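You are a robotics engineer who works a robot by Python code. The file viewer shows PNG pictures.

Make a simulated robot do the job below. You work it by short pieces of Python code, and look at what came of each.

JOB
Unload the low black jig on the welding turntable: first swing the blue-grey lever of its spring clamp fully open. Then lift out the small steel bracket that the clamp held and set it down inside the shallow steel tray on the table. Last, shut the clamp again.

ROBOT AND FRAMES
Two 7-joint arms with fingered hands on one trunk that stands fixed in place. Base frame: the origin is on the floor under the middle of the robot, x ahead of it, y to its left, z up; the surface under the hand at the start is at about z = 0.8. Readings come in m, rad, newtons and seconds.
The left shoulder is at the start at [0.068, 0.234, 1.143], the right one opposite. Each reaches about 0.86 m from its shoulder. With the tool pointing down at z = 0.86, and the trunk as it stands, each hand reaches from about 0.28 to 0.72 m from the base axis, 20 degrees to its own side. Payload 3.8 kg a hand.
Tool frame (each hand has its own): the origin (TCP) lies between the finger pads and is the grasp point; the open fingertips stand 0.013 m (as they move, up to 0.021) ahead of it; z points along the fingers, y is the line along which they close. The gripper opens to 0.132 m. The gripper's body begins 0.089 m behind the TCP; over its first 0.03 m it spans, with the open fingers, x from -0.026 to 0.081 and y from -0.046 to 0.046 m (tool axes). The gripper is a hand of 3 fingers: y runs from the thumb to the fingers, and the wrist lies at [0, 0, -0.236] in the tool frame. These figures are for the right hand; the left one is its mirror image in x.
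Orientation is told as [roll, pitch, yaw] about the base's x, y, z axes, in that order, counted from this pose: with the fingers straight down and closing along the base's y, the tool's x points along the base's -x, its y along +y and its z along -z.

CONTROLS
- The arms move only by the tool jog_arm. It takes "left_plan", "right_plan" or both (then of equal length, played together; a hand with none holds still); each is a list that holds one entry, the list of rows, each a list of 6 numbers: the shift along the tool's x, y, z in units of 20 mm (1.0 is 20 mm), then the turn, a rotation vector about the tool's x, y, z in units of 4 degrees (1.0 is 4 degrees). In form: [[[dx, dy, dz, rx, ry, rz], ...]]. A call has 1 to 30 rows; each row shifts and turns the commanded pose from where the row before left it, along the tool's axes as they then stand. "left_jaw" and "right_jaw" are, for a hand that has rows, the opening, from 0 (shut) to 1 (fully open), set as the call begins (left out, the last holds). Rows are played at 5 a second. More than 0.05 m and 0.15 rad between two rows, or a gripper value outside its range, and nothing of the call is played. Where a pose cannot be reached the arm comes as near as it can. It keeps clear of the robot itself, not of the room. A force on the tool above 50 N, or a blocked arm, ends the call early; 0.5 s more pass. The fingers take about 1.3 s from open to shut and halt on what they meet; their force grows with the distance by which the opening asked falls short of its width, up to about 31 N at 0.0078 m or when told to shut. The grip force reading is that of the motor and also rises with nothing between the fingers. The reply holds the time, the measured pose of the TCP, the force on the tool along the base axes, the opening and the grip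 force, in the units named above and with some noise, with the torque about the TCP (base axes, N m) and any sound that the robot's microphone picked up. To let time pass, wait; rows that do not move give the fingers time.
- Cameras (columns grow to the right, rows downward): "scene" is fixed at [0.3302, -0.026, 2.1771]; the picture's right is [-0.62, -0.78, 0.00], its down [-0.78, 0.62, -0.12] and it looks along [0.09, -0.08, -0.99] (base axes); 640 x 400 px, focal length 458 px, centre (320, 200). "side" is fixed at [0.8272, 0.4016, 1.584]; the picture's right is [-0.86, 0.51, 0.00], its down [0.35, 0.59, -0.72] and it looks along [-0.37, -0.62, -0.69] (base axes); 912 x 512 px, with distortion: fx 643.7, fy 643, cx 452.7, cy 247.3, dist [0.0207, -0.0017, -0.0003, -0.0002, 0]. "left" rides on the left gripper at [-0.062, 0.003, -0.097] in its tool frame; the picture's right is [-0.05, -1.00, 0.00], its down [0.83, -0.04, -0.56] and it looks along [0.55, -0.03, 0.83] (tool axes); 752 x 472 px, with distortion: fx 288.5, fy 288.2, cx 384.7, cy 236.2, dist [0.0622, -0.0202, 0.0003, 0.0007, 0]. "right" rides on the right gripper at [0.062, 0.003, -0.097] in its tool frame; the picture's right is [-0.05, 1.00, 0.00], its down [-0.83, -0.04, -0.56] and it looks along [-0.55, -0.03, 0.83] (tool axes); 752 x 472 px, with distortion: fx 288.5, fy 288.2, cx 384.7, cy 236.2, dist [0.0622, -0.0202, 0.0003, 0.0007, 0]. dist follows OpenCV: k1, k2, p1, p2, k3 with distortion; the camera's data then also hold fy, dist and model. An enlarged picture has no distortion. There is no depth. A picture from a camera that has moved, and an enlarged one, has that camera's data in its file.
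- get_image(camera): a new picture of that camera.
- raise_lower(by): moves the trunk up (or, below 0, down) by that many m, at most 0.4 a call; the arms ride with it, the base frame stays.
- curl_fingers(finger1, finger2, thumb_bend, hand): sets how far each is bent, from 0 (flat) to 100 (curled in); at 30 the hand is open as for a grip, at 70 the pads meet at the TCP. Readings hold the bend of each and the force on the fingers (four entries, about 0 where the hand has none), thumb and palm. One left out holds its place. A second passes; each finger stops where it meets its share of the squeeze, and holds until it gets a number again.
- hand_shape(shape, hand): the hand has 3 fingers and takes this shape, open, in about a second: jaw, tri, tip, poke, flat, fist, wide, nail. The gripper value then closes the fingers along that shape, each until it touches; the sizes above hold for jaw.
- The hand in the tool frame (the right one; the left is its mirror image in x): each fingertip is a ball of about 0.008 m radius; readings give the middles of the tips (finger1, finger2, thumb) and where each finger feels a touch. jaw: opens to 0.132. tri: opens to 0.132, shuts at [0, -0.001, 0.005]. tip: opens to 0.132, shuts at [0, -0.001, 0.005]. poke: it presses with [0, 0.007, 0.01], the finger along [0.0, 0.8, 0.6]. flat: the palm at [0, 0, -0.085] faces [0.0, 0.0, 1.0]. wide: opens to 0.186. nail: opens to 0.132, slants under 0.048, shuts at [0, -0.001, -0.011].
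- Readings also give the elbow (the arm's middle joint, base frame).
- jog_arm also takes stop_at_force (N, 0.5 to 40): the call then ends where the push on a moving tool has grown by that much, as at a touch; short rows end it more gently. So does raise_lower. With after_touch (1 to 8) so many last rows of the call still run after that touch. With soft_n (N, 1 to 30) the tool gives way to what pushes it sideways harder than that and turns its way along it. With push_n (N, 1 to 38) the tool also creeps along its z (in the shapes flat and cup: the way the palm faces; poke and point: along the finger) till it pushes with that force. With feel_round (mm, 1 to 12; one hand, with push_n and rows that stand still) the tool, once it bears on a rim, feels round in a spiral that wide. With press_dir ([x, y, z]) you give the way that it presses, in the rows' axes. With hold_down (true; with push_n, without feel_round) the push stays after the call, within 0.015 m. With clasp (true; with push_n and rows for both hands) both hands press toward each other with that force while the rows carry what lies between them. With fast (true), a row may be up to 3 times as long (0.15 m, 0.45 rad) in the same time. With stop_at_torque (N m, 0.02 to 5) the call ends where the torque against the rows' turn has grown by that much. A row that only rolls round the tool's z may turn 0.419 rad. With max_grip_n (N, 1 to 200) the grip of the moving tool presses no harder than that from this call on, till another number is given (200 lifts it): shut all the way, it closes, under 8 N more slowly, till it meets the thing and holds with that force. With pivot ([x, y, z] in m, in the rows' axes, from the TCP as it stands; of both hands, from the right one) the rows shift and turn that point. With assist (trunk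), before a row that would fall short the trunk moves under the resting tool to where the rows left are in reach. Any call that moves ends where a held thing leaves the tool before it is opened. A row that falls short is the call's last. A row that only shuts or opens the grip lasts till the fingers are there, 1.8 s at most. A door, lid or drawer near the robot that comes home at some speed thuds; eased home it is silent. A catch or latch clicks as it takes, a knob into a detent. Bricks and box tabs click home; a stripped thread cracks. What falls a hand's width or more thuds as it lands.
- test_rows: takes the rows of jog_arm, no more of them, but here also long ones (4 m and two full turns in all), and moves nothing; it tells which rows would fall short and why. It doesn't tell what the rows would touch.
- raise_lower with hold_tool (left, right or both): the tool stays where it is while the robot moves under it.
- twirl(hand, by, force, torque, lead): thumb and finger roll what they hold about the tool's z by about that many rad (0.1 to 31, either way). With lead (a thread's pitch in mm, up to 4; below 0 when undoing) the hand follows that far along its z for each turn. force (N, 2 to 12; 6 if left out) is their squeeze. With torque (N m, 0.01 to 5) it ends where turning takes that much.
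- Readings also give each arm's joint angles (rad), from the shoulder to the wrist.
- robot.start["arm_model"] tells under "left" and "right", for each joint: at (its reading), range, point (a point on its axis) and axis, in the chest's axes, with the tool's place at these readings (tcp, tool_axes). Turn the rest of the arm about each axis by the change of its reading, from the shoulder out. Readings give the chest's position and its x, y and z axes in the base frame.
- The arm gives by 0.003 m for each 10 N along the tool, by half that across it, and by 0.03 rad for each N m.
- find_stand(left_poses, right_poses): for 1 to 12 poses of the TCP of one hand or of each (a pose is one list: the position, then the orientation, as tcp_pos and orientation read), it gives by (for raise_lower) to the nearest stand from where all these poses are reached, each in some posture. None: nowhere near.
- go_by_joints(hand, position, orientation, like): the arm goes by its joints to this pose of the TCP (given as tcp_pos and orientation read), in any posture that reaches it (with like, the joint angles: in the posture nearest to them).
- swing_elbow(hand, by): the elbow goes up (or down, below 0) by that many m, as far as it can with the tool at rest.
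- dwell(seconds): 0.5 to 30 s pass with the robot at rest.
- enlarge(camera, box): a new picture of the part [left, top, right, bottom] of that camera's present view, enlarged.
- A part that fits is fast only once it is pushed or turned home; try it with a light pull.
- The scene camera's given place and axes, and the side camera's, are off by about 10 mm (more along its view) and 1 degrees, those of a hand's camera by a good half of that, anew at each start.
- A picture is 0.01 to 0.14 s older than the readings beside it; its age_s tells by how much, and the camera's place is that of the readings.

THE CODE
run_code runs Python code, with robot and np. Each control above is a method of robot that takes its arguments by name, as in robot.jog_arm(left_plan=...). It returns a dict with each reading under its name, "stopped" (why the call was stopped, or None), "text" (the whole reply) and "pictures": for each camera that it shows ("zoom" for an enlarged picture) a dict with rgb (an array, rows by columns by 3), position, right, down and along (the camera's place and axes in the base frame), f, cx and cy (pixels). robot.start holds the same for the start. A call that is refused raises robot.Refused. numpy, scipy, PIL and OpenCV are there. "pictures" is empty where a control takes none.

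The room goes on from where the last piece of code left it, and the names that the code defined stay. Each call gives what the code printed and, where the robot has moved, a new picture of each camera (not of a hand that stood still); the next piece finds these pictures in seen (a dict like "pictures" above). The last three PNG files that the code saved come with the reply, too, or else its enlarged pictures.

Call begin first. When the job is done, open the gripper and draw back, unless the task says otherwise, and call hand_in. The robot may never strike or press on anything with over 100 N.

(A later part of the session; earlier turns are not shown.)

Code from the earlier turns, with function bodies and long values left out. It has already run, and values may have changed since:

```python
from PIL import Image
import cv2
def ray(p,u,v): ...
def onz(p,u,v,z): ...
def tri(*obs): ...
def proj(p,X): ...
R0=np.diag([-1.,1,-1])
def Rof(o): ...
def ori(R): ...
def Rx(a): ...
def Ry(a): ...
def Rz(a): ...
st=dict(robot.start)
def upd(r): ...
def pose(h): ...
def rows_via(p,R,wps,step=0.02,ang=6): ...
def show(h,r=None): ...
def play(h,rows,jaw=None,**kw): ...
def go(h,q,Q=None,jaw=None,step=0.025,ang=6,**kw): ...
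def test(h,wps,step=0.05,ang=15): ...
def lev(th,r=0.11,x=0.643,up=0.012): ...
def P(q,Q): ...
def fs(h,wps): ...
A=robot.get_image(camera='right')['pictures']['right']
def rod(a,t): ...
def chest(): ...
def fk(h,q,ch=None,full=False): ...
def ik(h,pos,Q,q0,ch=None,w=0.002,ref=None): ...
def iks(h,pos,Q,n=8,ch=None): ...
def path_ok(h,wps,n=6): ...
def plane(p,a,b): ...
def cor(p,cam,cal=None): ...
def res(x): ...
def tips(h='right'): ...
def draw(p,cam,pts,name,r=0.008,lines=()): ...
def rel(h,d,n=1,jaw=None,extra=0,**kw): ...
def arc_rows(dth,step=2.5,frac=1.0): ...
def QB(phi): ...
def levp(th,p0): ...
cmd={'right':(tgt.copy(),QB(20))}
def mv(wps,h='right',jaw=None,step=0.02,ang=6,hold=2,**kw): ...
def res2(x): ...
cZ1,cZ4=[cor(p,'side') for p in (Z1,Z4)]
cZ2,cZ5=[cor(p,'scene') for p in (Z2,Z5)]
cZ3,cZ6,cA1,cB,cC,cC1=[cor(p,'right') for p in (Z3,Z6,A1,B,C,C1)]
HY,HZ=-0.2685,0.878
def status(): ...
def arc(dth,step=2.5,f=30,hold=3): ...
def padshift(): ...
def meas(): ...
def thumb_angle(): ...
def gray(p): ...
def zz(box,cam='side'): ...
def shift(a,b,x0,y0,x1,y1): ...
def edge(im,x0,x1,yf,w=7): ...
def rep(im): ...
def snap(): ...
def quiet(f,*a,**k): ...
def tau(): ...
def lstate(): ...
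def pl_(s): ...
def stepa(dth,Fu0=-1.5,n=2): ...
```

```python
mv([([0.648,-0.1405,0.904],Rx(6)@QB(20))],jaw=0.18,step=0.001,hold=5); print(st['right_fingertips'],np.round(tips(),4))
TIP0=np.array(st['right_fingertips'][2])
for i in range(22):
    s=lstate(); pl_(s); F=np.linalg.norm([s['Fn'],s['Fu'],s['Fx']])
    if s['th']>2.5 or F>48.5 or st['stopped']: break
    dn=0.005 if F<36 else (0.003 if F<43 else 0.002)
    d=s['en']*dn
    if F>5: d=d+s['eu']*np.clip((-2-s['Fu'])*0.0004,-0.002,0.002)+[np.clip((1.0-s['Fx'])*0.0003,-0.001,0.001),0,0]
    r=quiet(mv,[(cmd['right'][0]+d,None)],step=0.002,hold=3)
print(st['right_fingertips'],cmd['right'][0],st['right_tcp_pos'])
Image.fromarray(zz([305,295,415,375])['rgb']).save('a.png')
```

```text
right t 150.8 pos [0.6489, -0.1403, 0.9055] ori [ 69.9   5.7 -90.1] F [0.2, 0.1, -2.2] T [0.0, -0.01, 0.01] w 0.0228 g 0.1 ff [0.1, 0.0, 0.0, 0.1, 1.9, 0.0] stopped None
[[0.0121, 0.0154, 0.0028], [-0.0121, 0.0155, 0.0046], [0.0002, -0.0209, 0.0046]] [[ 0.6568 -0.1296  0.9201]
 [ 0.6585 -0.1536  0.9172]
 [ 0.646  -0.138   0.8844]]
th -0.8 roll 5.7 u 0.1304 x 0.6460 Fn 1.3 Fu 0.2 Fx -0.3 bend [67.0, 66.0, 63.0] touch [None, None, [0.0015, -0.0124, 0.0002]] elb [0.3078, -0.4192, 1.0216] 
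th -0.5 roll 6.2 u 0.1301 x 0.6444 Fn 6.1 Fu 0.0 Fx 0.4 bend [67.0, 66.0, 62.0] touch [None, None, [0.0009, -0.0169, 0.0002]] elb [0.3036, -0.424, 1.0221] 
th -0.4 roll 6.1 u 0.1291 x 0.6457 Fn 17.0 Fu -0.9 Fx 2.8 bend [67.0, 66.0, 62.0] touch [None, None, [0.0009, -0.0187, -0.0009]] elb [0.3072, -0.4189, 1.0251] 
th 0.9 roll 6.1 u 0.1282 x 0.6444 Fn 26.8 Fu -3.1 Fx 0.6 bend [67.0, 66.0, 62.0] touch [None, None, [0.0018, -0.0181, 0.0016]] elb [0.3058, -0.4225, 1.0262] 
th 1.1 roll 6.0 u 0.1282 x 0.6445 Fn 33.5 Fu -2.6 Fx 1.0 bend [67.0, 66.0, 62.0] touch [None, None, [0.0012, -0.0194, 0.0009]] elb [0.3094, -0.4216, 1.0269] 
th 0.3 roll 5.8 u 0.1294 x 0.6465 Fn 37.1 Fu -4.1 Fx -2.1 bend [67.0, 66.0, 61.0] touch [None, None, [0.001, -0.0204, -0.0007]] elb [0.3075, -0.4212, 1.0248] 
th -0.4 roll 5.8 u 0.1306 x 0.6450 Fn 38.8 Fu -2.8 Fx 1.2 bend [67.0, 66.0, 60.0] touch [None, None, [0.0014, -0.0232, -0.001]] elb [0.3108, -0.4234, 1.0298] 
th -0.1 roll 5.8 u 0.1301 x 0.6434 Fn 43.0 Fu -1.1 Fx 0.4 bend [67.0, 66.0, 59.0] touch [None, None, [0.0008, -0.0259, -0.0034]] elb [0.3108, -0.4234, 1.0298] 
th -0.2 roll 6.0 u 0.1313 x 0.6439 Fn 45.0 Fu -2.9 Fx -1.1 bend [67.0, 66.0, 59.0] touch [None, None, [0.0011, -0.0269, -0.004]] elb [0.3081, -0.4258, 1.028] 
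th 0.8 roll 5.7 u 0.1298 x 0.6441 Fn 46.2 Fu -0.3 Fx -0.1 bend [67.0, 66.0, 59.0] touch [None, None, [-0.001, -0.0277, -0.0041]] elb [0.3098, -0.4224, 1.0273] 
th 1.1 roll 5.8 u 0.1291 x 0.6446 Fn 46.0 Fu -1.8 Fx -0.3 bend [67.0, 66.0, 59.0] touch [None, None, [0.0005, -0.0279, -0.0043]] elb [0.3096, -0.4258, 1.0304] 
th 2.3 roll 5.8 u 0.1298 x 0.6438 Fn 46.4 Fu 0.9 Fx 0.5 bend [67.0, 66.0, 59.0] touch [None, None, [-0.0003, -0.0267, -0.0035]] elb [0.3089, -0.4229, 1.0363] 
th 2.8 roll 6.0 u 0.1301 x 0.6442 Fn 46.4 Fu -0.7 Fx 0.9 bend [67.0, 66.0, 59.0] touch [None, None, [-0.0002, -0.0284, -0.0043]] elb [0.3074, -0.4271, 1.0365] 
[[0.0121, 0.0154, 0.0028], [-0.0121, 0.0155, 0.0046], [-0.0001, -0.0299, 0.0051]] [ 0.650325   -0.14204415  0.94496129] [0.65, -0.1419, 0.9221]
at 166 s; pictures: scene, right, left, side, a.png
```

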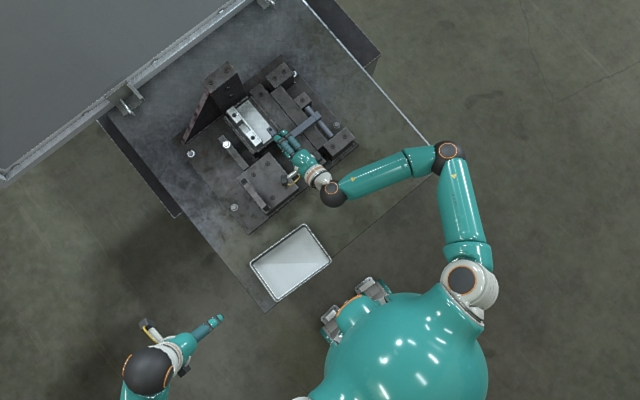

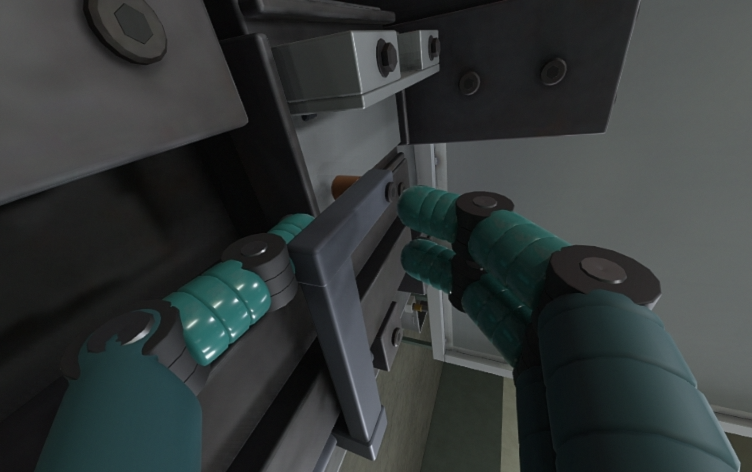

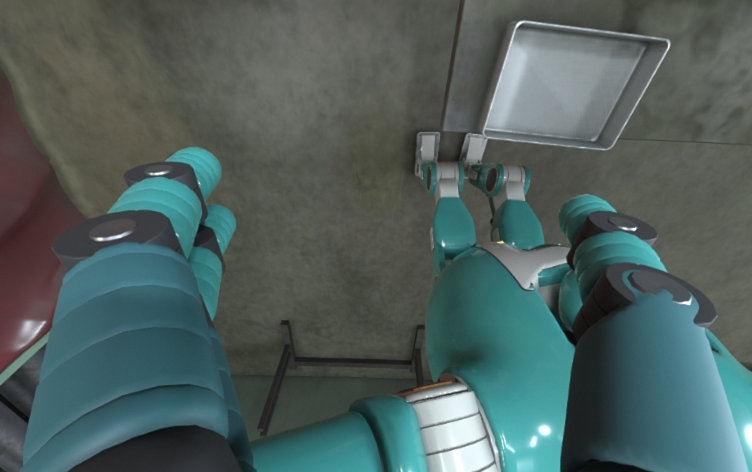

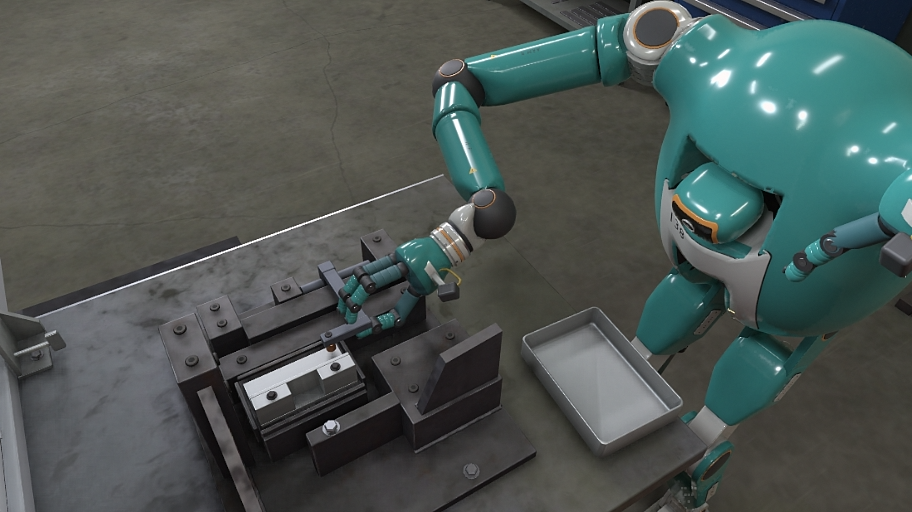

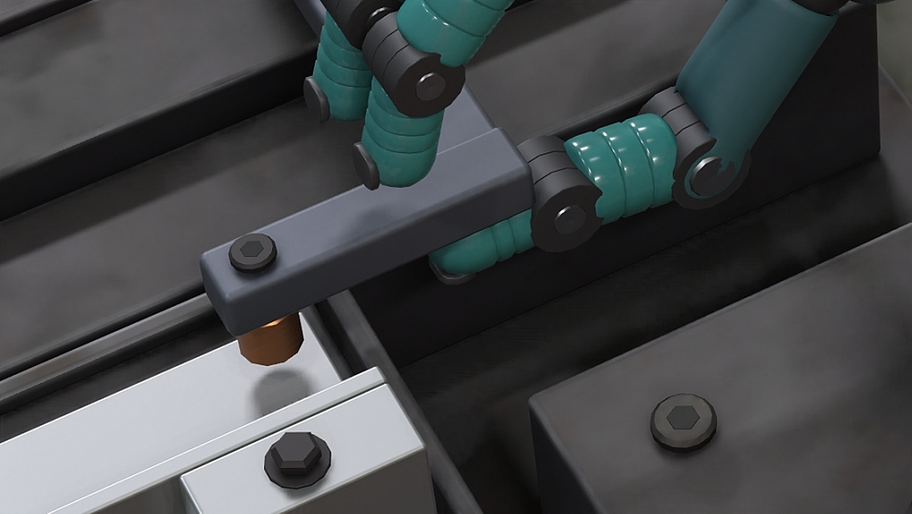

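```python
FT=[(0,45.8),(3.7,46),(6.3,43.2),(9.5,38.4),(13.7,32.2),(21.6,23.3),(35,14),(60,5)]
def Fm(th): return np.interp(th,*zip(*FT))
def dn_(F): return 0.0005*F+max(0,F-31)*0.00056
LOG=[]
def stepb(dth,Fu0=-3.0,du=0.,lead=4,n=2,hold=3):
    s=lstate(); p,R=cmd['right']; T=tips()[2]; V=p+R@TIP0
    d_n=(V-T)@s['en']; d_u=(V-T)@s['eu']
    th2=s['th']+dth; F2=s['Fn']*Fm(th2)/Fm(s['th'])
    d_n2=d_n+dn_(F2)-dn_(s['Fn']); d_u2=d_u+np.clip((Fu0-s['Fu'])*0.0004,-0.002,0.002)+du
    V2=levp(dth,T)+Rx(dth)@(s['en']*d_n2+s['eu']*d_u2); V2[0]=V[0]+np.clip((1.0-s['Fx'])*0.0003,-0.001,0.001)
    R2=Rx(th2+lead)@QB(20); p2=V2-R2@TIP0
    r=quiet(mv,[(p2,R2)],step=0.003,ang=2,hold=hold); s=lstate(); pl_(s); LOG.append((s['th'],s['Fn']*s['u']))
    for l in r['text'].split('\n'):
        if 'heard' in l or 'reach' in l: print('   ',l)
    return r,s
for i in range(10):
    r,s=stepb(2.5)
    if r['stopped'] or s['Fn']>48.5 or s['u']>0.1325 or s['th']>24: break
K1=zz([290,250,420,365])
```

```text
th 6.2 roll 9.1 u 0.1304 x 0.6446 Fn 43.1 Fu -0.4 Fx 2.8 bend [67.0, 66.0, 59.0] touch [None, None, [0.0004, -0.0269, -0.0041]] elb [0.3056, -0.4327, 1.0374] 
th 8.3 roll 12.5 u 0.1299 x 0.6453 Fn 39.5 Fu -1.6 Fx -0.1 bend [67.0, 66.0, 59.0] touch [None, None, [-0.0005, -0.0262, -0.0038]] elb [0.3023, -0.4346, 1.0389] 
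th 10.3 roll 14.7 u 0.1295 x 0.6440 Fn 35.9 Fu -2.7 Fx 0.5 bend [67.0, 66.0, 60.0] touch [None, None, [-0.0002, -0.0232, -0.0018]] elb [0.2951, -0.441, 1.0351] 
th 13.1 roll 16.8 u 0.1291 x 0.6456 Fn 33.1 Fu -0.9 Fx 0.7 bend [67.0, 66.0, 60.0] touch [None, None, [-0.001, -0.0208, 0.0001]] elb [0.293, -0.4435, 1.0332] 
th 22.1 roll 19.9 u 0.1278 x 0.6466 Fn 24.1 Fu 2.4 Fx 3.3 bend [67.0, 66.0, 64.0] touch [None, None, [-0.0003, -0.011, 0.0004]] elb [0.29, -0.454, 1.0379] 
th 22.8 roll 28.8 u 0.1285 x 0.6448 Fn 18.5 Fu 1.2 Fx 3.6 bend [67.0, 66.0, 63.0] touch [None, None, [0.0013, -0.0161, 0.002]] elb [0.2749, -0.4598, 1.0311] 
th 27.2 roll 29.5 u 0.1295 x 0.6458 Fn 15.2 Fu 0.9 Fx 2.5 bend [67.0, 66.0, 63.0] touch [None, None, [-0.0001, -0.0133, 0.0012]] elb [0.2732, -0.4636, 1.0354]
at 175 s; pictures: scene, right, side, 285_zoom.png
```

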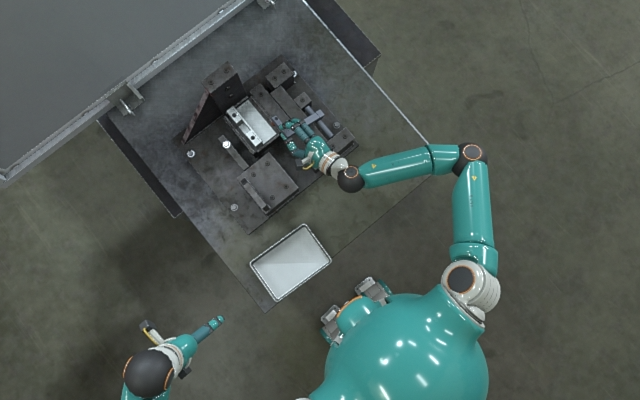

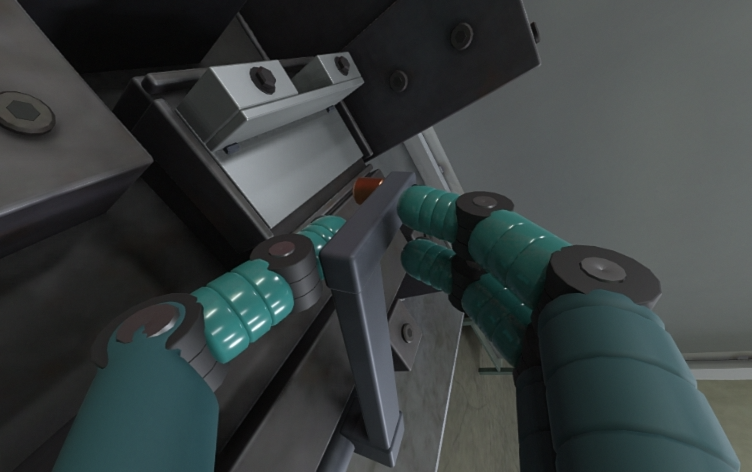

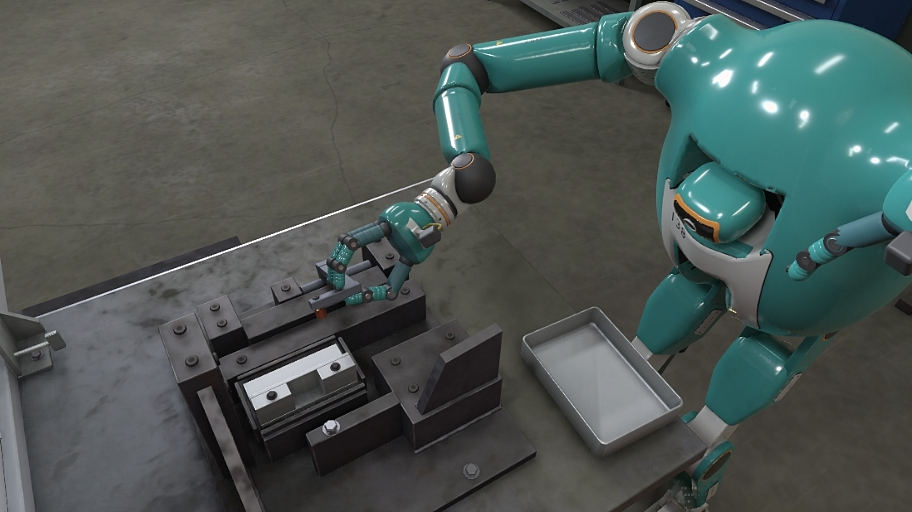

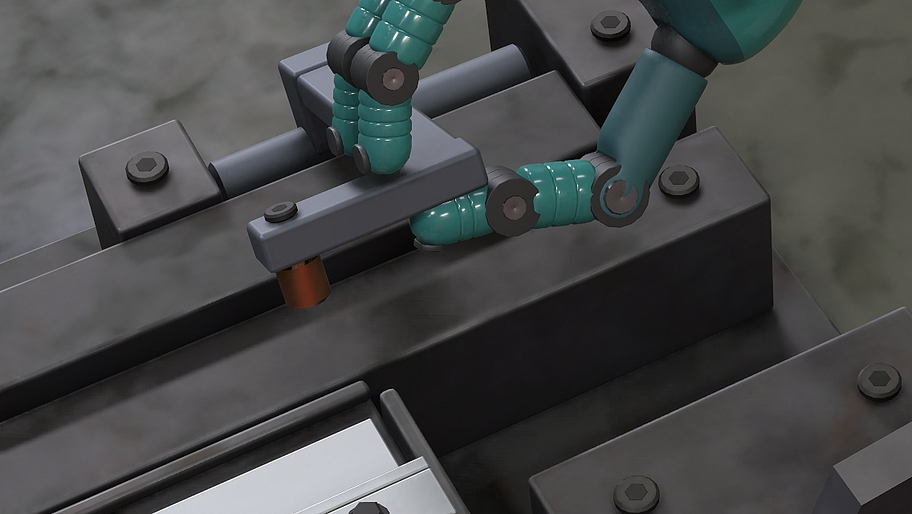

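```python
FT=[(0,45.8),(3.7,46),(6.3,43.2),(9.5,38.4),(13.7,32.2),(21.6,21),(27,15),(35,10),(60,5),(130,5)]
for i in range(9):
    s=lstate()
    r,s=stepb(3.0,Fu0=s['Fu'],du=(-0.0025 if s['u']>0.1215 else np.clip((-1-s['Fu'])*0.0004,-0.002,0.002)),lead=2)
    if r['stopped'] or s['Fn']>48.5 or s['u']>0.1325 or s['Fn']<3: break
K1=zz([270,220,420,345])
```

```text
th 29.3 roll 32.4 u 0.1284 x 0.6450 Fn 12.4 Fu -1.1 Fx 1.3 bend [67.0, 66.0, 63.0] touch [None, None, [0.0002, -0.0147, 0.0015]] elb [0.2678, -0.4733, 1.0387] 
th 33.3 roll 34.4 u 0.1274 x 0.6465 Fn 10.7 Fu -2.9 Fx 0.9 bend [67.0, 66.0, 63.0] touch [None, None, [-0.0001, -0.0141, 0.0023]] elb [0.2624, -0.4748, 1.0392] 
th 36.3 roll 38.4 u 0.1257 x 0.6458 Fn 8.3 Fu -3.2 Fx 0.6 bend [67.0, 66.0, 63.0] touch [None, None, [-0.0007, -0.0143, 0.0021]] elb [0.2586, -0.4831, 1.036] 
th 40.1 roll 41.3 u 0.1238 x 0.6476 Fn 6.3 Fu -2.6 Fx 0.3 bend [67.0, 66.0, 63.0] touch [None, None, [-0.0003, -0.013, 0.0009]] elb [0.2506, -0.488, 1.0391] 
th 42.6 roll 45.0 u 0.1203 x 0.6469 Fn 4.7 Fu -2.0 Fx 0.3 bend [67.0, 66.0, 63.0] touch [None, None, [0.0001, -0.0126, 0.0008]] elb [0.2391, -0.4901, 1.0315] 
th 46.2 roll 47.6 u 0.1198 x 0.6454 Fn 3.3 Fu -0.8 Fx -0.4 bend [67.0, 66.0, 63.0] touch [None, None, [-0.0007, -0.0129, 0.0012]] elb [0.2338, -0.497, 1.0347] 
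th 48.5 roll 51.1 u 0.1204 x 0.6475 Fn 3.3 Fu -1.0 Fx 1.0 bend [67.0, 66.0, 63.0] touch [None, None, [-0.0003, -0.014, 0.0002]] elb [0.2309, -0.4995, 1.0329] 
th 50.1 roll 53.2 u 0.1203 x 0.6463 Fn 3.4 Fu -0.5 Fx 0.8 bend [67.0, 66.0, 62.0] touch [None, None, [-0.0003, -0.0137, 0.0003]] elb [0.2232, -0.5006, 1.0299] 
th 52.9 roll 54.9 u 0.1200 x 0.6478 Fn 3.5 Fu 0.4 Fx 1.4 bend [67.0, 66.0, 62.0] touch [None, None, [0.0, -0.0139, 0.0009]] elb [0.2205, -0.5052, 1.0295]
at 187 s; pictures: scene, right, side, 296_zoom.png
```

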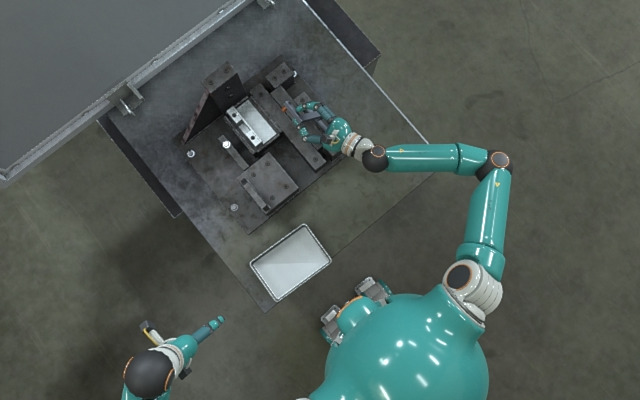

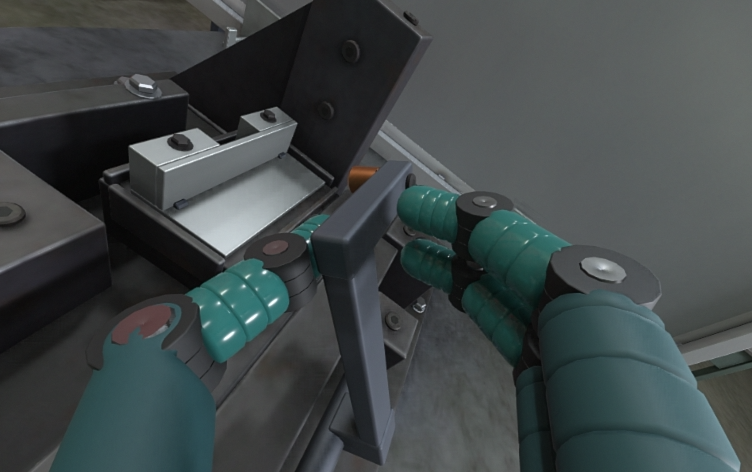

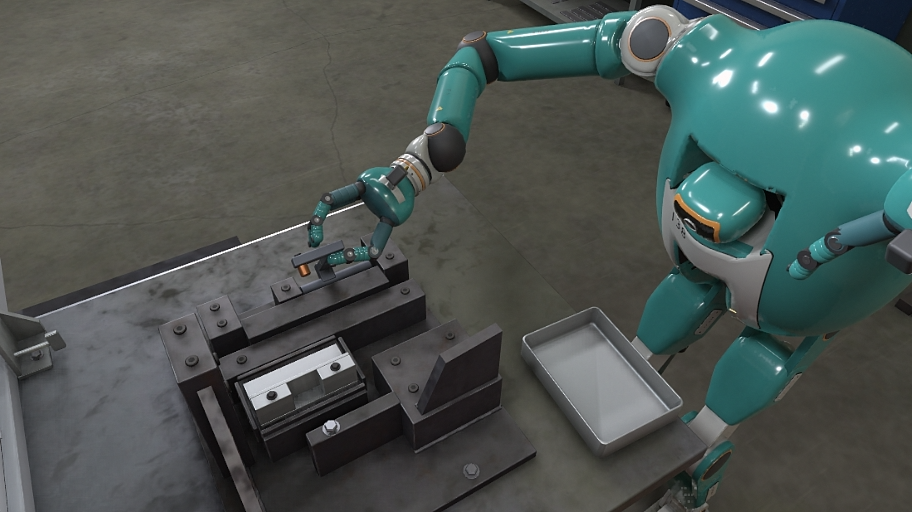

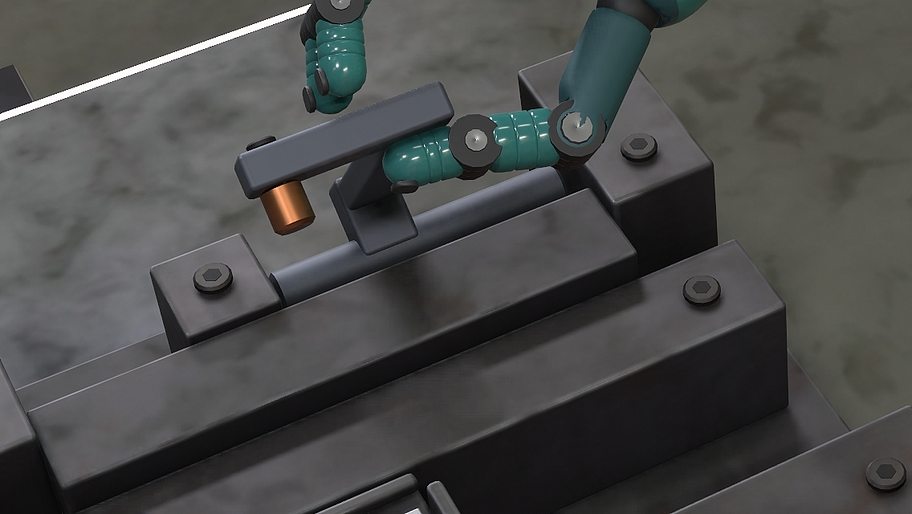

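```python
def set_lever(th,u=0.120,x=0.646,step=2.5,th0=None,hold=3,**kw):
    # rigid arc of the unloaded thumb tip
    p,R=cmd['right']; a0=np.degrees(np.arctan2(R[2,0],R[1,0])) if th0 is None else th0
    n=max(1,int(np.ceil(abs(th-a0)/step))); wps=[]
    for a in np.linspace(a0,th,n+1)[1:]:
        R2=Rx(a)@QB(20); V=np.array([x,HY,HZ])+Rx(a)@np.array([0,u,0.0082]); wps.append((V-R2@TIP0,R2))
    r=quiet(mv,wps,step=1,ang=30,hold=hold,**kw); s=lstate(); pl_(s)
    for l in r['text'].split('\n'):
        if 'heard' in l or 'reach' in l: print('   ',l)
    return r,s
for th in range(60,131,5):
    r,s=set_lever(th,stop_at_force=6)
    if r['stopped'] or s['Fn']>8 or 'reach' in r['text'] or st['right_elbow'][2]<0.88: break
K1=zz([250,190,420,325])
```

```text
th 61.2 roll 60.2 u 0.1229 x 0.6463 Fn 3.1 Fu 0.4 Fx -0.4 bend [67.0, 66.0, 63.0] touch [None, None, [0.0001, -0.0132, 0.0003]] elb [0.2118, -0.5105, 1.0346] 
th 65.5 roll 65.2 u 0.1224 x 0.6475 Fn 2.6 Fu -0.4 Fx -0.5 bend [67.0, 66.0, 63.0] touch [None, None, [0.0001, -0.013, 0.0014]] elb [0.2022, -0.514, 1.0301] 
th 70.7 roll 70.1 u 0.1196 x 0.6454 Fn 3.0 Fu 0.2 Fx -0.8 bend [67.0, 66.0, 62.0] touch [None, None, [0.0, -0.013, 0.0006]] elb [0.1908, -0.517, 1.0173] 
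th 75.8 roll 75.3 u 0.1191 x 0.6458 Fn 2.8 Fu 0.1 Fx 0.7 bend [67.0, 66.0, 63.0] touch [None, None, [0.0005, -0.0122, 0.0018]] elb [0.1824, -0.5159, 1.0038] 
th 80.7 roll 79.8 u 0.1209 x 0.6455 Fn 2.8 Fu 0.2 Fx 0.1 bend [67.0, 66.0, 63.0] touch [None, None, [-0.0002, -0.0127, 0.0005]] elb [0.1734, -0.5158, 0.9994] 
th 85.3 roll 85.1 u 0.1194 x 0.6453 Fn 2.8 Fu 0.2 Fx -0.9 bend [67.0, 66.0, 63.0] touch [None, None, [-0.0004, -0.0127, 0.0005]] elb [0.164, -0.5076, 0.9865] 
th 90.2 roll 90.0 u 0.1200 x 0.6453 Fn 2.5 Fu 0.4 Fx -0.5 bend [67.0, 66.0, 62.0] touch [None, None, [0.0004, -0.0122, 0.0006]] elb [0.1591, -0.5129, 0.9795] 
th 96.1 roll 95.1 u 0.1204 x 0.6452 Fn 2.8 Fu 0.6 Fx -0.3 bend [67.0, 66.0, 63.0] touch [None, None, [0.0003, -0.0126, 0.0]] elb [0.15, -0.5062, 0.9672] 
th 100.2 roll 100.0 u 0.1208 x 0.6443 Fn 2.7 Fu 0.2 Fx 0.3 bend [67.0, 66.0, 63.0] touch [None, None, [0.0004, -0.0139, 0.0006]] elb [0.1463, -0.4992, 0.9561] 
th 100.9 roll 105.0 u 0.1222 x 0.6445 Fn 7.6 Fu 0.2 Fx -0.2 bend [67.0, 66.0, 62.0] touch [None, None, [0.0004, -0.0156, -0.0002]] elb [0.1419, -0.4945, 0.9416] stopped in row 4 (right hand): the force on the tool changed by as much as was asked; the commanded pose now lies on the row's line, as far along as the tool got
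at 201 s; pictures: scene, right, side, 308_zoom.png
```

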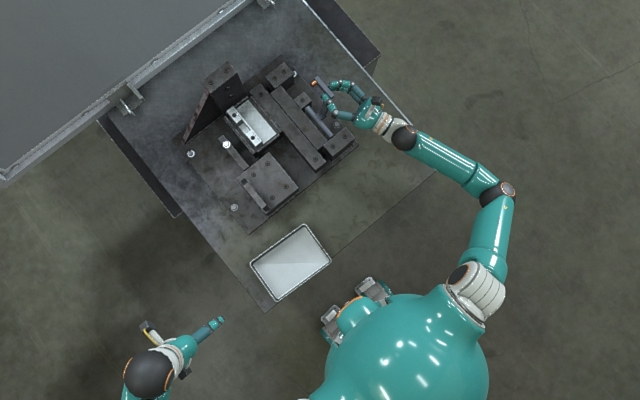

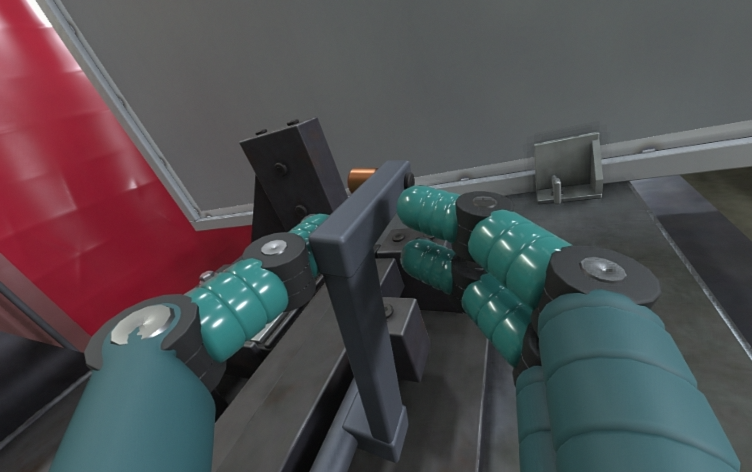

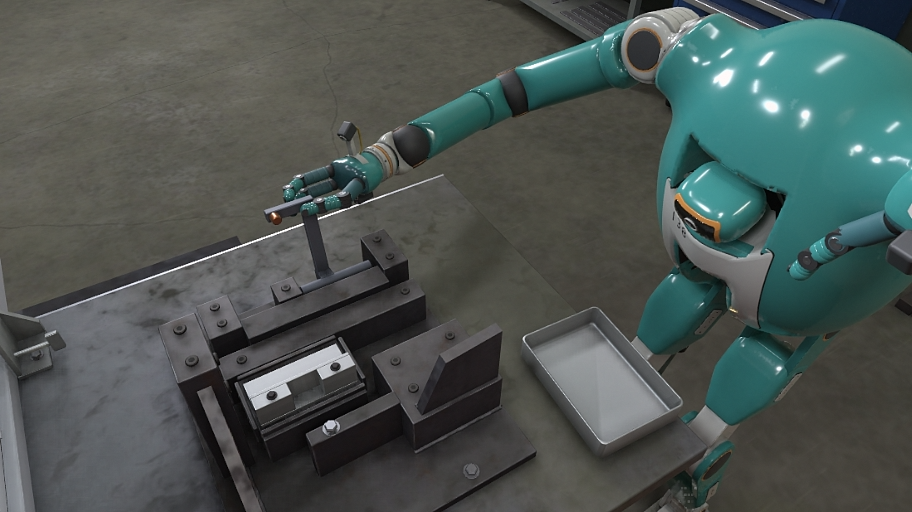

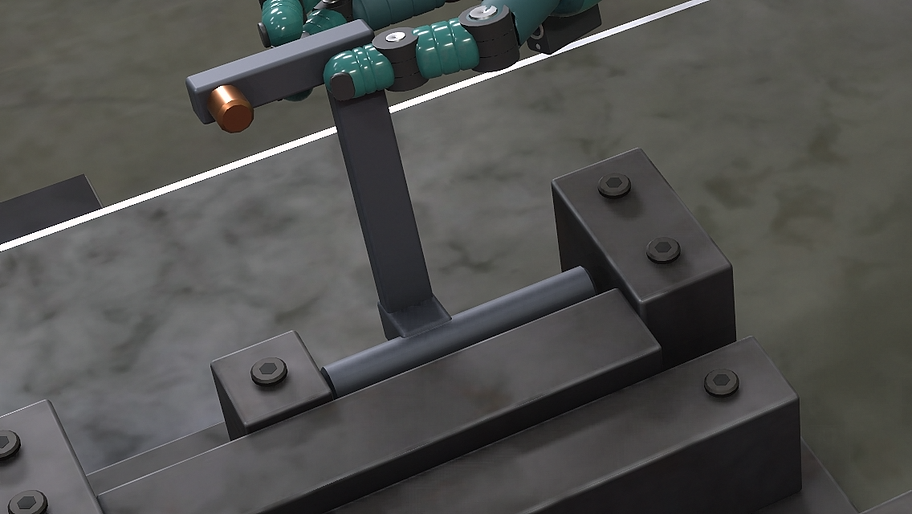

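```python
bx=[255,185,345,250]
a0=gray(zz(bx))
s=lstate(); p,R=cmd['right']
r=quiet(mv,[(p+s['en']*0.009,None)],step=0.0015,hold=3,stop_at_force=14); pl_(lstate())
a1=gray(zz(bx))
def tm(a,b,x0,y0,x1,y1):
    m=cv2.matchTemplate(b,a[y0:y1,x0:x1],cv2.TM_CCOEFF_NORMED); _,mx,_,loc=cv2.minMaxLoc(m); return (loc[0]-x0,loc[1]-y0,round(mx,2))
print(tm(a0,a1,160,180,340,330))
r,s=set_lever(99,th0=100)
play('right',[[0]*6]*4,jaw=0.36)
P_OPEN=cmd['right']
mv([(P_OPEN[0]+[-0.065,0,0],None)],step=0.008,stop_at_force=4)
upd(robot.dwell(seconds=2))
a2=gray(zz(bx)); print(tm(a0,a2,160,180,340,330)); Image.fromarray(np.vstack([a0,a2]).astype(np.uint8)).save('a.png')
print(st['right_joint angles'])
```

```text
th 101.2 roll 105.0 u 0.1239 x 0.6426 Fn 18.0 Fu 2.1 Fx -0.3 bend [67.0, 66.0, 62.0] touch [None, None, [0.0014, -0.0192, -0.0007]] elb [0.1432, -0.4927, 0.9466] 
(0, 0, 1.0)
th 101.9 roll 99.0 u 0.1218 x 0.6451 Fn 11.6 Fu -1.1 Fx -0.1 bend [66.0, 66.0, 64.0] touch [None, None, [-0.0004, -0.0087, 0.0006]] elb [0.144, -0.5001, 0.9546] 
right t 206.6 pos [0.6486, -0.3161, 0.9931] ori [-110.3   80.9   89.6] F [-0.5, -0.1, 0.0] T [-0.02, 0.0, 0.03] w 0.0472 g 0.0 ff [0.0, 0.1, 0.0, 0.0, 0.0, 0.0] stopped None
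right t 209.8 pos [0.5825, -0.3192, 0.9902] ori [-110.1   81.    89.7] F [0.3, -0.5, 0.2] T [0.03, 0.0, 0.0] w 0.0472 g 0.1 ff [0.0, 0.0, 0.0, 0.0, 0.0, 0.0] stopped None
(0, 0, 1.0)
[0.283, 1.007, -0.021, 2.011, 0.152, -0.157, 2.559]
at 212 s; pictures: scene, right, side, a.png
```

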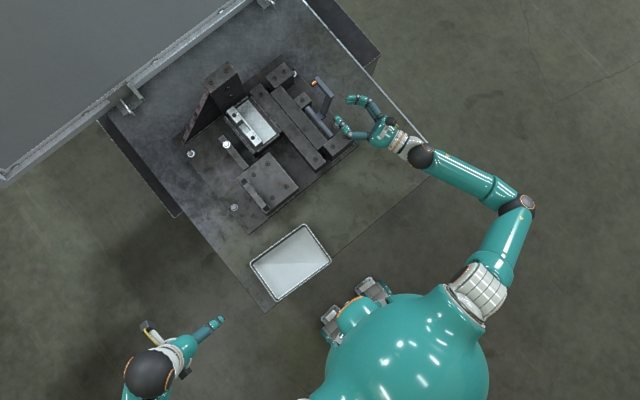

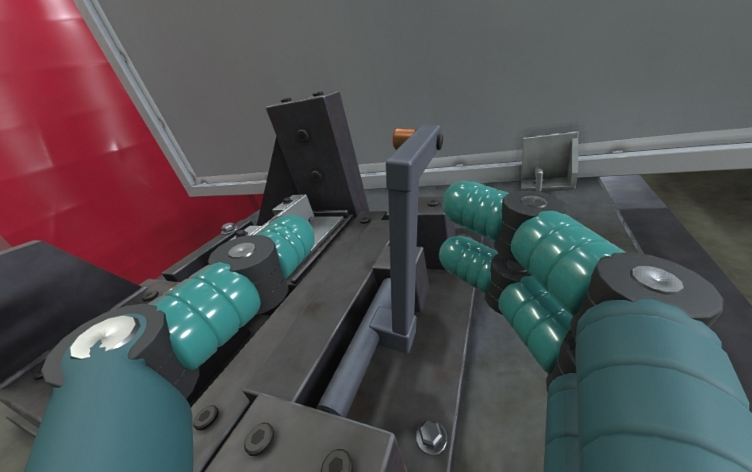

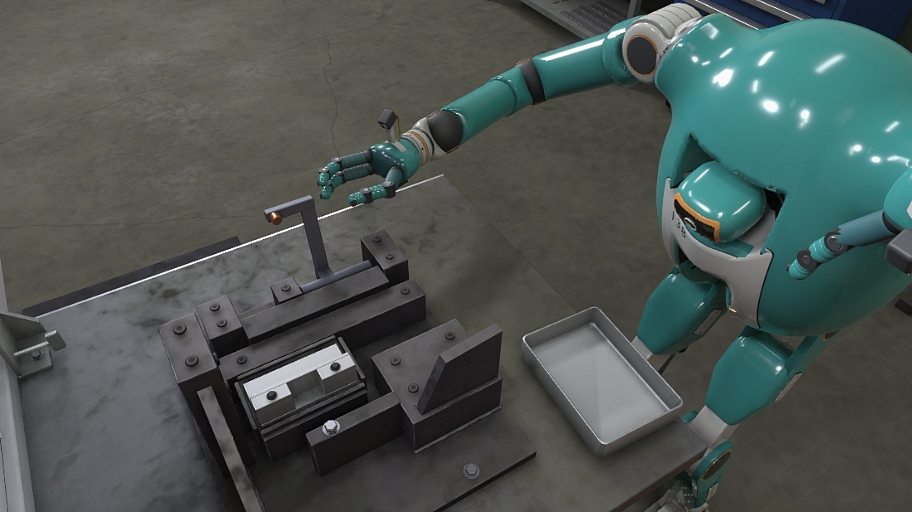

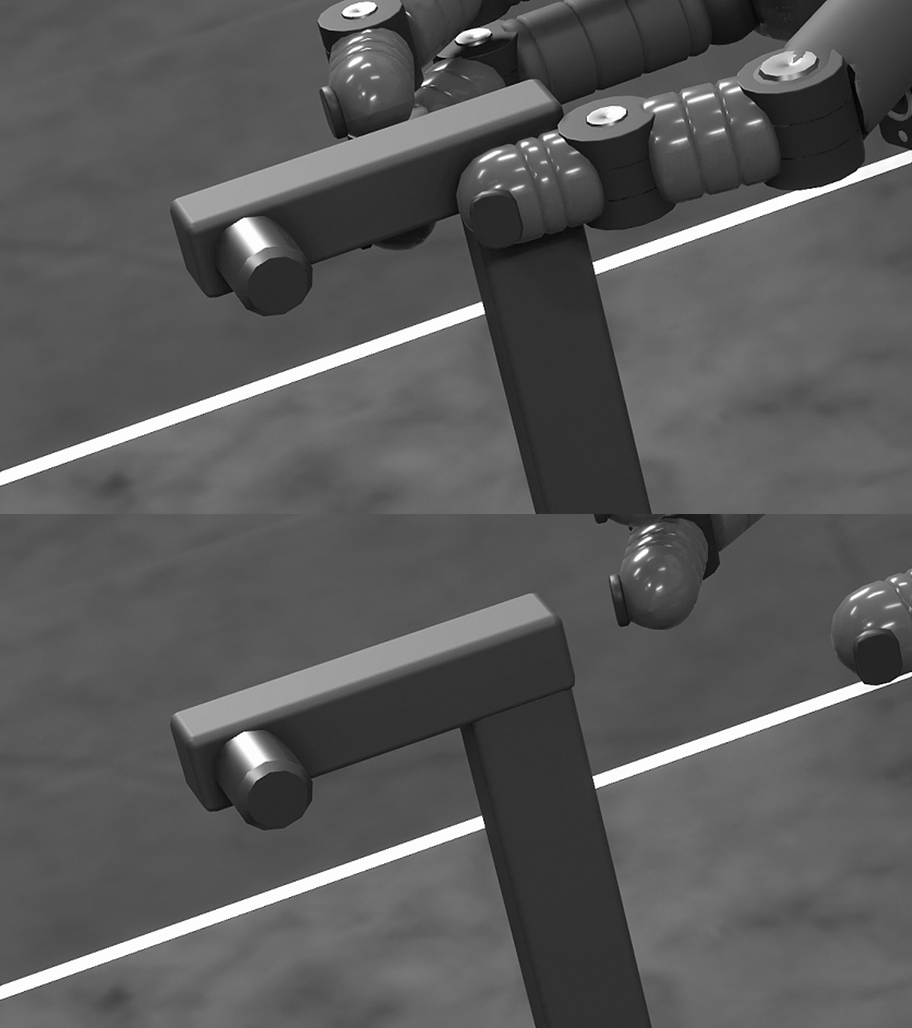

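```python
print('web top near -y',tri((cZ4,639,140),(cZ5,333,291),(cZ6,434,174)))
print('web top far -y',tri((cZ4,220,326),(cZ5,167,93),(cZ6,389,392)))
print('block near +y corner',tri((cZ4,669,191),(cZ5,297,322),(cZ6,496,174)))
print('block far +y corner',tri((cZ4,246,385),(cZ5,130,120),(cZ6,445,391)))
print('block a inner +y',tri((cZ4,532,254),(cZ5,238,252),(cZ6,479,255)),'inner -y',tri((cZ4,507,210),(cZ6,430,255)))
print('block b inner +y',tri((cZ4,397,316),(cZ5,183,188),(cZ6,458,323)),'inner -y',tri((cZ4,376,271),(cZ6,415,323)))
print('base far -y',tri((cZ4,194,274),(cZ5,254,57),(cZ6,256,323)))
T1=zz([505,295,700,465]); T2=zz([240,210,345,315],'scene')
for L in (25,30,35):
    Qb=Ry(-L)@Rz(180)@R0; pb=np.array([0.747,-0.1,0.9])
    wps=[(pb,Qb),(pb+[0,0,0.07],Qb),([0.68,-0.11,1.05],Qb),([0.55,-0.1,1.06],Rz(30)@Qb),([0.42,-0.05,1.02],Rz(70)@Qb),([0.375,0.045,0.95],Rz(85)@Qb),([0.375,0.045,0.84],Rz(85)@Qb)]
    for k,qs in path_ok('right',wps,6):
        print(L,k,qs[0].round(2),qs[-1].round(2),fk('right',qs[0],full=True)[2][3].round(2),fk('right',qs[-1],full=True)[2][3].round(2))
```

```text
web top near -y (array([ 0.6798, -0.1026,  0.9117]), [0.0007, 0.0011, 0.0007])
web top far -y (array([ 0.8106, -0.1018,  0.9121]), [0.0004, 0.0007, 0.0005])
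block near +y corner (array([ 0.6795, -0.0799,  0.9122]), [0.0007, 0.0011, 0.0008])
block far +y corner (array([ 0.8108, -0.079 ,  0.9125]), [0.0003, 0.0007, 0.0006])
block a inner +y (array([ 0.7243, -0.0791,  0.9129]), [0.0004, 0.0006, 0.0003]) inner -y (array([ 0.7246, -0.0972,  0.9124]), [0.0002, 0.0002])
block b inner +y (array([ 0.7666, -0.0792,  0.912 ]), [0.0006, 0.0007, 0.0006]) inner -y (array([ 0.7658, -0.0969,  0.912 ]), [0.0, 0.0])
base far -y (array([ 0.8107, -0.1503,  0.8767]), [0.0002, 0.0004, 0.0003])
25 6 [ 1.9   0.53 -1.55  0.77 -1.63  1.08 -0.86] [ 1.74  0.8  -1.51  2.09 -1.84  0.92 -1.32] [ 0.39 -0.25  1.15] [ 0.37 -0.34  1.13]
25 6 [ 1.56  0.1   0.16  0.75 -0.04 -1.5   1.81] [ 1.09  0.49 -0.77  2.08  1.03 -1.63  1.51] [ 0.37 -0.17  1.04] [ 0.3  -0.32  0.93]
25 2 [ 1.81 -0.19  1.28  0.76  2.14  1.29 -1.69] [ 1.99 -0.32  1.23  1.22  2.08  1.68 -1.89] [ 0.35 -0.09  1.08] [ 0.32 -0.04  1.13]
30 6 [ 1.88  0.6  -1.54  0.94 -1.78  1.02 -0.71] [ 1.67  0.85 -1.49  2.12 -1.89  0.85 -1.34] [ 0.39 -0.27  1.15] [ 0.36 -0.36  1.11]
30 2 [ 1.48  0.02  0.24  0.92 -0.17 -1.48  1.76] [ 1.57  0.03  0.24  1.32 -0.18 -1.97  1.71] [ 0.35 -0.16  1.01] [ 0.36 -0.15  1.04]
30 2 [ 1.66 -0.23  1.    0.93  2.36  1.32 -1.69] [ 1.81 -0.32  0.95  1.34  2.28  1.74 -1.85] [ 0.34 -0.09  1.04] [ 0.32 -0.05  1.08]
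35 6 [ 1.84  0.65 -1.5   1.07 -1.95  1.   -0.58] [ 1.58  0.89 -1.44  2.15 -1.94  0.79 -1.37] [ 0.39 -0.29  1.14] [ 0.35 -0.38  1.09]
35 2 [ 1.4   0.01  0.2   1.05 -0.18 -1.45  1.77] [ 1.51  0.02  0.21  1.42 -0.18 -1.93  1.71] [ 0.34 -0.16  0.98] [ 0.35 -0.16  1.02]
35 2 [ 1.53 -0.24  0.78  1.06  2.51  1.33 -1.66] [ 1.67 -0.3   0.73  1.44  2.44  1.76 -1.79] [ 0.32 -0.09  1.01] [ 0.32 -0.06  1.05]
at 212 s; pictures: 319_zoom.png, 320_zoom.png
```

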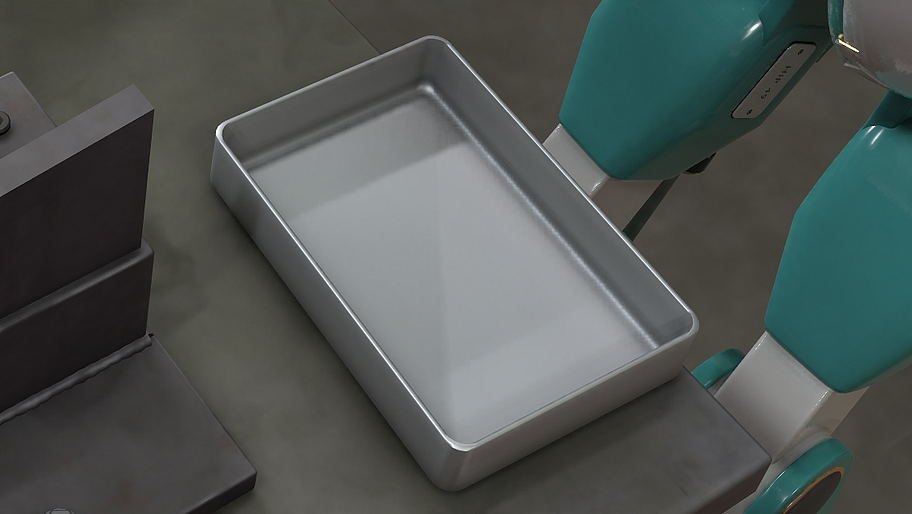

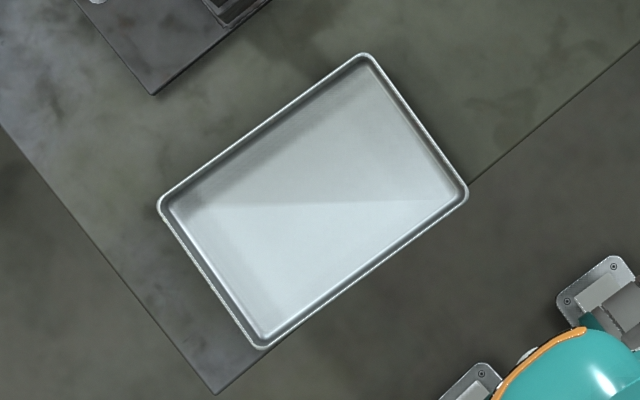

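```python
cT1,cT2=cor(T1,'side'),cor(T2,'scene')
TC=[tri((cT1,*a),(cT2,*b)) for a,b in (((213,127),(363,49)),((435,31),(472,196)),((703,322),(260,353)),((458,455),(154,204)))]
for t in TC: print(t)
TCn=np.array([t[0] for t in TC]); print('centre',TCn.mean(0),'dir',np.degrees(np.arctan2(*(TCn[2]+TCn[3]-TCn[0]-TCn[1])[1::-1])))
print('table corner',tri((cT1,771,458),(cT2,216,394)))
mv([([0.56,-0.32,1.15],None)],step=0.03)
Qb=Ry(-30)@Rz(180)@R0
tgt=np.array([0.60,-0.13,1.12])
q,e=ik('right',tgt,Qb,np.array([2.1,0.9,-1.4,1.5,-1.6,1.4,-0.6]));print(q.round(2),e)
q0=np.array(st['right_joint angles'])
for s in np.linspace(0,1,9):
    p,Q,pts=fk('right',q0+(q-q0)*s,full=True);print(p.round(3),Q[:,2].round(2),pts[3].round(2),pts[5].round(2))
```

```text
(array([ 0.4319, -0.0497,  0.8427]), [0.0003, 0.0003])
(array([ 0.2943, -0.0442,  0.8393]), [0.0008, 0.0008])
(array([0.3047, 0.1524, 0.8412]), [0.0003, 0.0003])
(array([0.4415, 0.1458, 0.8382]), [0.0002, 0.0002])
centre [0.3681   0.051075 0.84035 ] dir 87.08002208172182
table corner (array([0.3007, 0.2042, 0.798 ]), [0.0004, 0.0004])
right t 213.6 pos [0.5603, -0.3261, 1.1493] ori [-110.2   80.9   89.9] F [-0.6, -0.6, -0.2] T [-0.03, -0.02, 0.01] w 0.0472 g 0.1 ff [0.0, 0.0, 0.0, 0.1, 0.0, 0.0] stopped None
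[ 2.19  1.06 -1.37  1.65 -1.64  1.46 -0.47] 9.124803551339521e-06
[ 0.56  -0.326  1.15 ] [0.94 0.34 0.05] [ 0.09 -0.55  1.05] [ 0.34 -0.41  1.14]
[ 0.567 -0.266  1.203] [0.82 0.5  0.27] [ 0.14 -0.54  1.04] [ 0.37 -0.38  1.14]
[ 0.553 -0.19   1.234] [0.62 0.69 0.37] [ 0.19 -0.53  1.04] [ 0.41 -0.35  1.15]
[ 0.526 -0.11   1.235] [0.38 0.87 0.3 ] [ 0.23 -0.51  1.06] [ 0.44 -0.32  1.16]
[ 0.498 -0.042  1.204] [0.16 0.98 0.08] [ 0.27 -0.48  1.09] [ 0.46 -0.27  1.19]
[ 0.487 -0.005  1.151] [ 0.05  0.96 -0.27] [ 0.3  -0.46  1.12] [ 0.48 -0.23  1.21]
[ 0.504 -0.01   1.099] [ 0.08  0.78 -0.63] [ 0.32 -0.43  1.17] [ 0.48 -0.19  1.25]
[ 0.548 -0.055  1.08 ] [ 0.26  0.43 -0.86] [ 0.33 -0.41  1.22] [ 0.49 -0.16  1.28]
[ 0.6  -0.13  1.12] [ 0.5  -0.   -0.87] [ 0.33 -0.38  1.28] [ 0.48 -0.13  1.32]
at 214 s; pictures: scene, right, side
```

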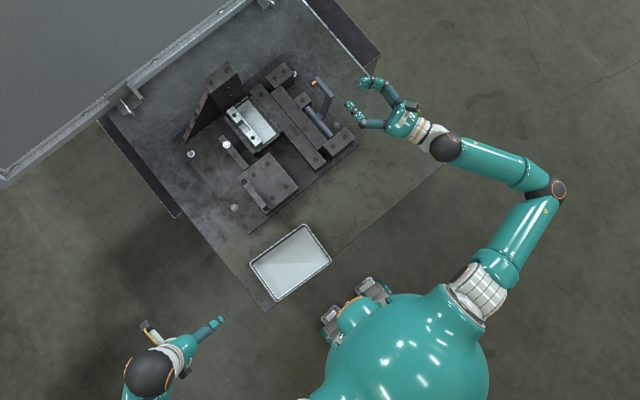

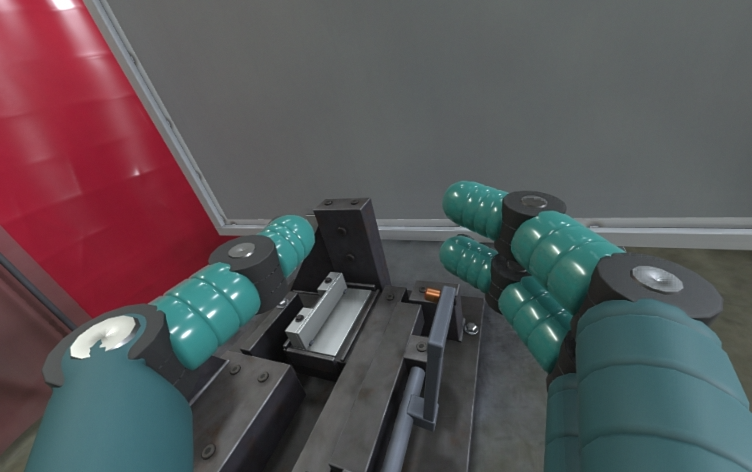

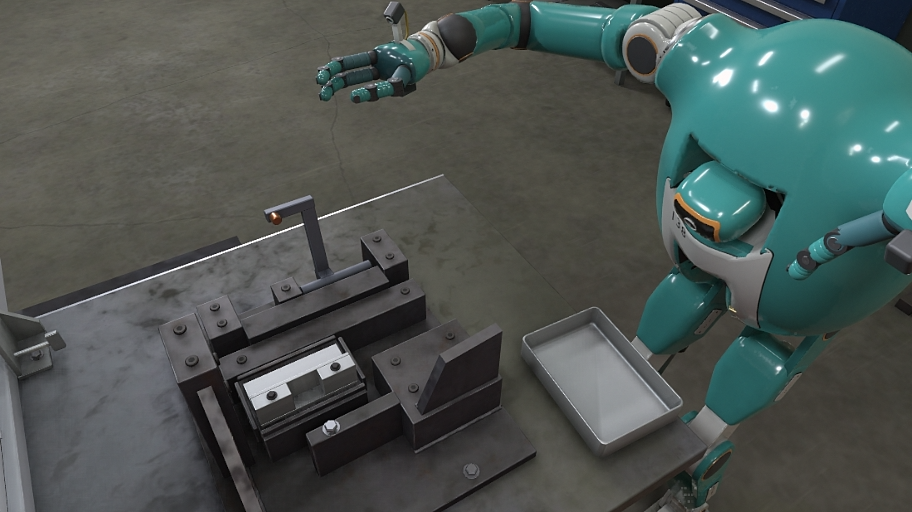

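```python
print('gusset',tri((cZ1,845,240),(cor(A,'right'),725,151)))
tgt=np.array([0.60,-0.14,1.16])
q,e=ik('right',tgt,Qb,q);print(q.round(2),e)
r=upd(robot.go_by_joints(hand='right',position=list(map(float,tgt)),orientation=list(map(float,ori(Qb))),like=list(map(float,q))))
show('right');print(st['right_joint angles'],st['right_elbow'],st['chest position'])
cmd['right']=(tgt.copy(),Qb)
pb=np.array([0.745,-0.0998,0.900])
r=test('right',[([0.70,-0.10,1.0],Qb),(pb+[0,0,0.05],Qb),(pb,Qb)])
if 'every row' in r['text']:
    mv([([0.70,-0.10,1.0],None),(pb+[-0.01,0,0.05],None)],jaw=0.25,step=0.02)
    print(np.round(tips(),4),st['right_fingertips'],st['right_joint angles'])
    N2=zz([220,280,400,440])
```

```text
gusset (array([0.5211, 0.0146, 0.9789]), [0.0004, 0.0004])
[ 2.24  1.06 -1.34  1.58 -1.59  1.52 -0.54] 5.184234481469271e-06
right t 217.9 pos [0.5993, -0.1396, 1.1601] ori [   0.3   29.9 -179.7] F [0.4, 0.0, -0.5] T [0.03, 0.01, -0.01] w 0.0472 g 0.0 ff [0.1, 0.0, 0.0, 0.0, 0.0, 0.0] stopped None
[2.201, 1.058, -1.285, 1.585, -1.614, 1.548, -0.548] [0.3227, -0.378, 1.285] [0.0202, 0.0001, 1.1335]
7 every row is in reach
right fingertips at the last pose, as now bent (base frame): [[0.759, -0.13, 0.902], [0.739, -0.131, 0.89], [0.749, -0.066, 0.897]]
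right t 221.3 pos [0.7349, -0.1001, 0.9497] ori [   0.2   30.  -179.8] F [0.4, 0.2, 0.1] T [0.01, -0.02, -0.01] w 0.0327 g 0.0 ff [0.0, 0.1, 0.0, 0.1, 0.0, 0.1] stopped None
[[ 0.7483 -0.1239  0.9512]
 [ 0.7277 -0.1248  0.9378]
 [ 0.7377 -0.0741  0.945 ]] [[0.0123, 0.0238, 0.0055], [-0.0123, 0.0246, 0.0068], [0.0002, -0.026, 0.0054]] [1.904, 0.661, -1.426, 1.033, -1.826, 1.148, -0.703]
at 221 s; pictures: scene, right, side, 326_zoom.png
```

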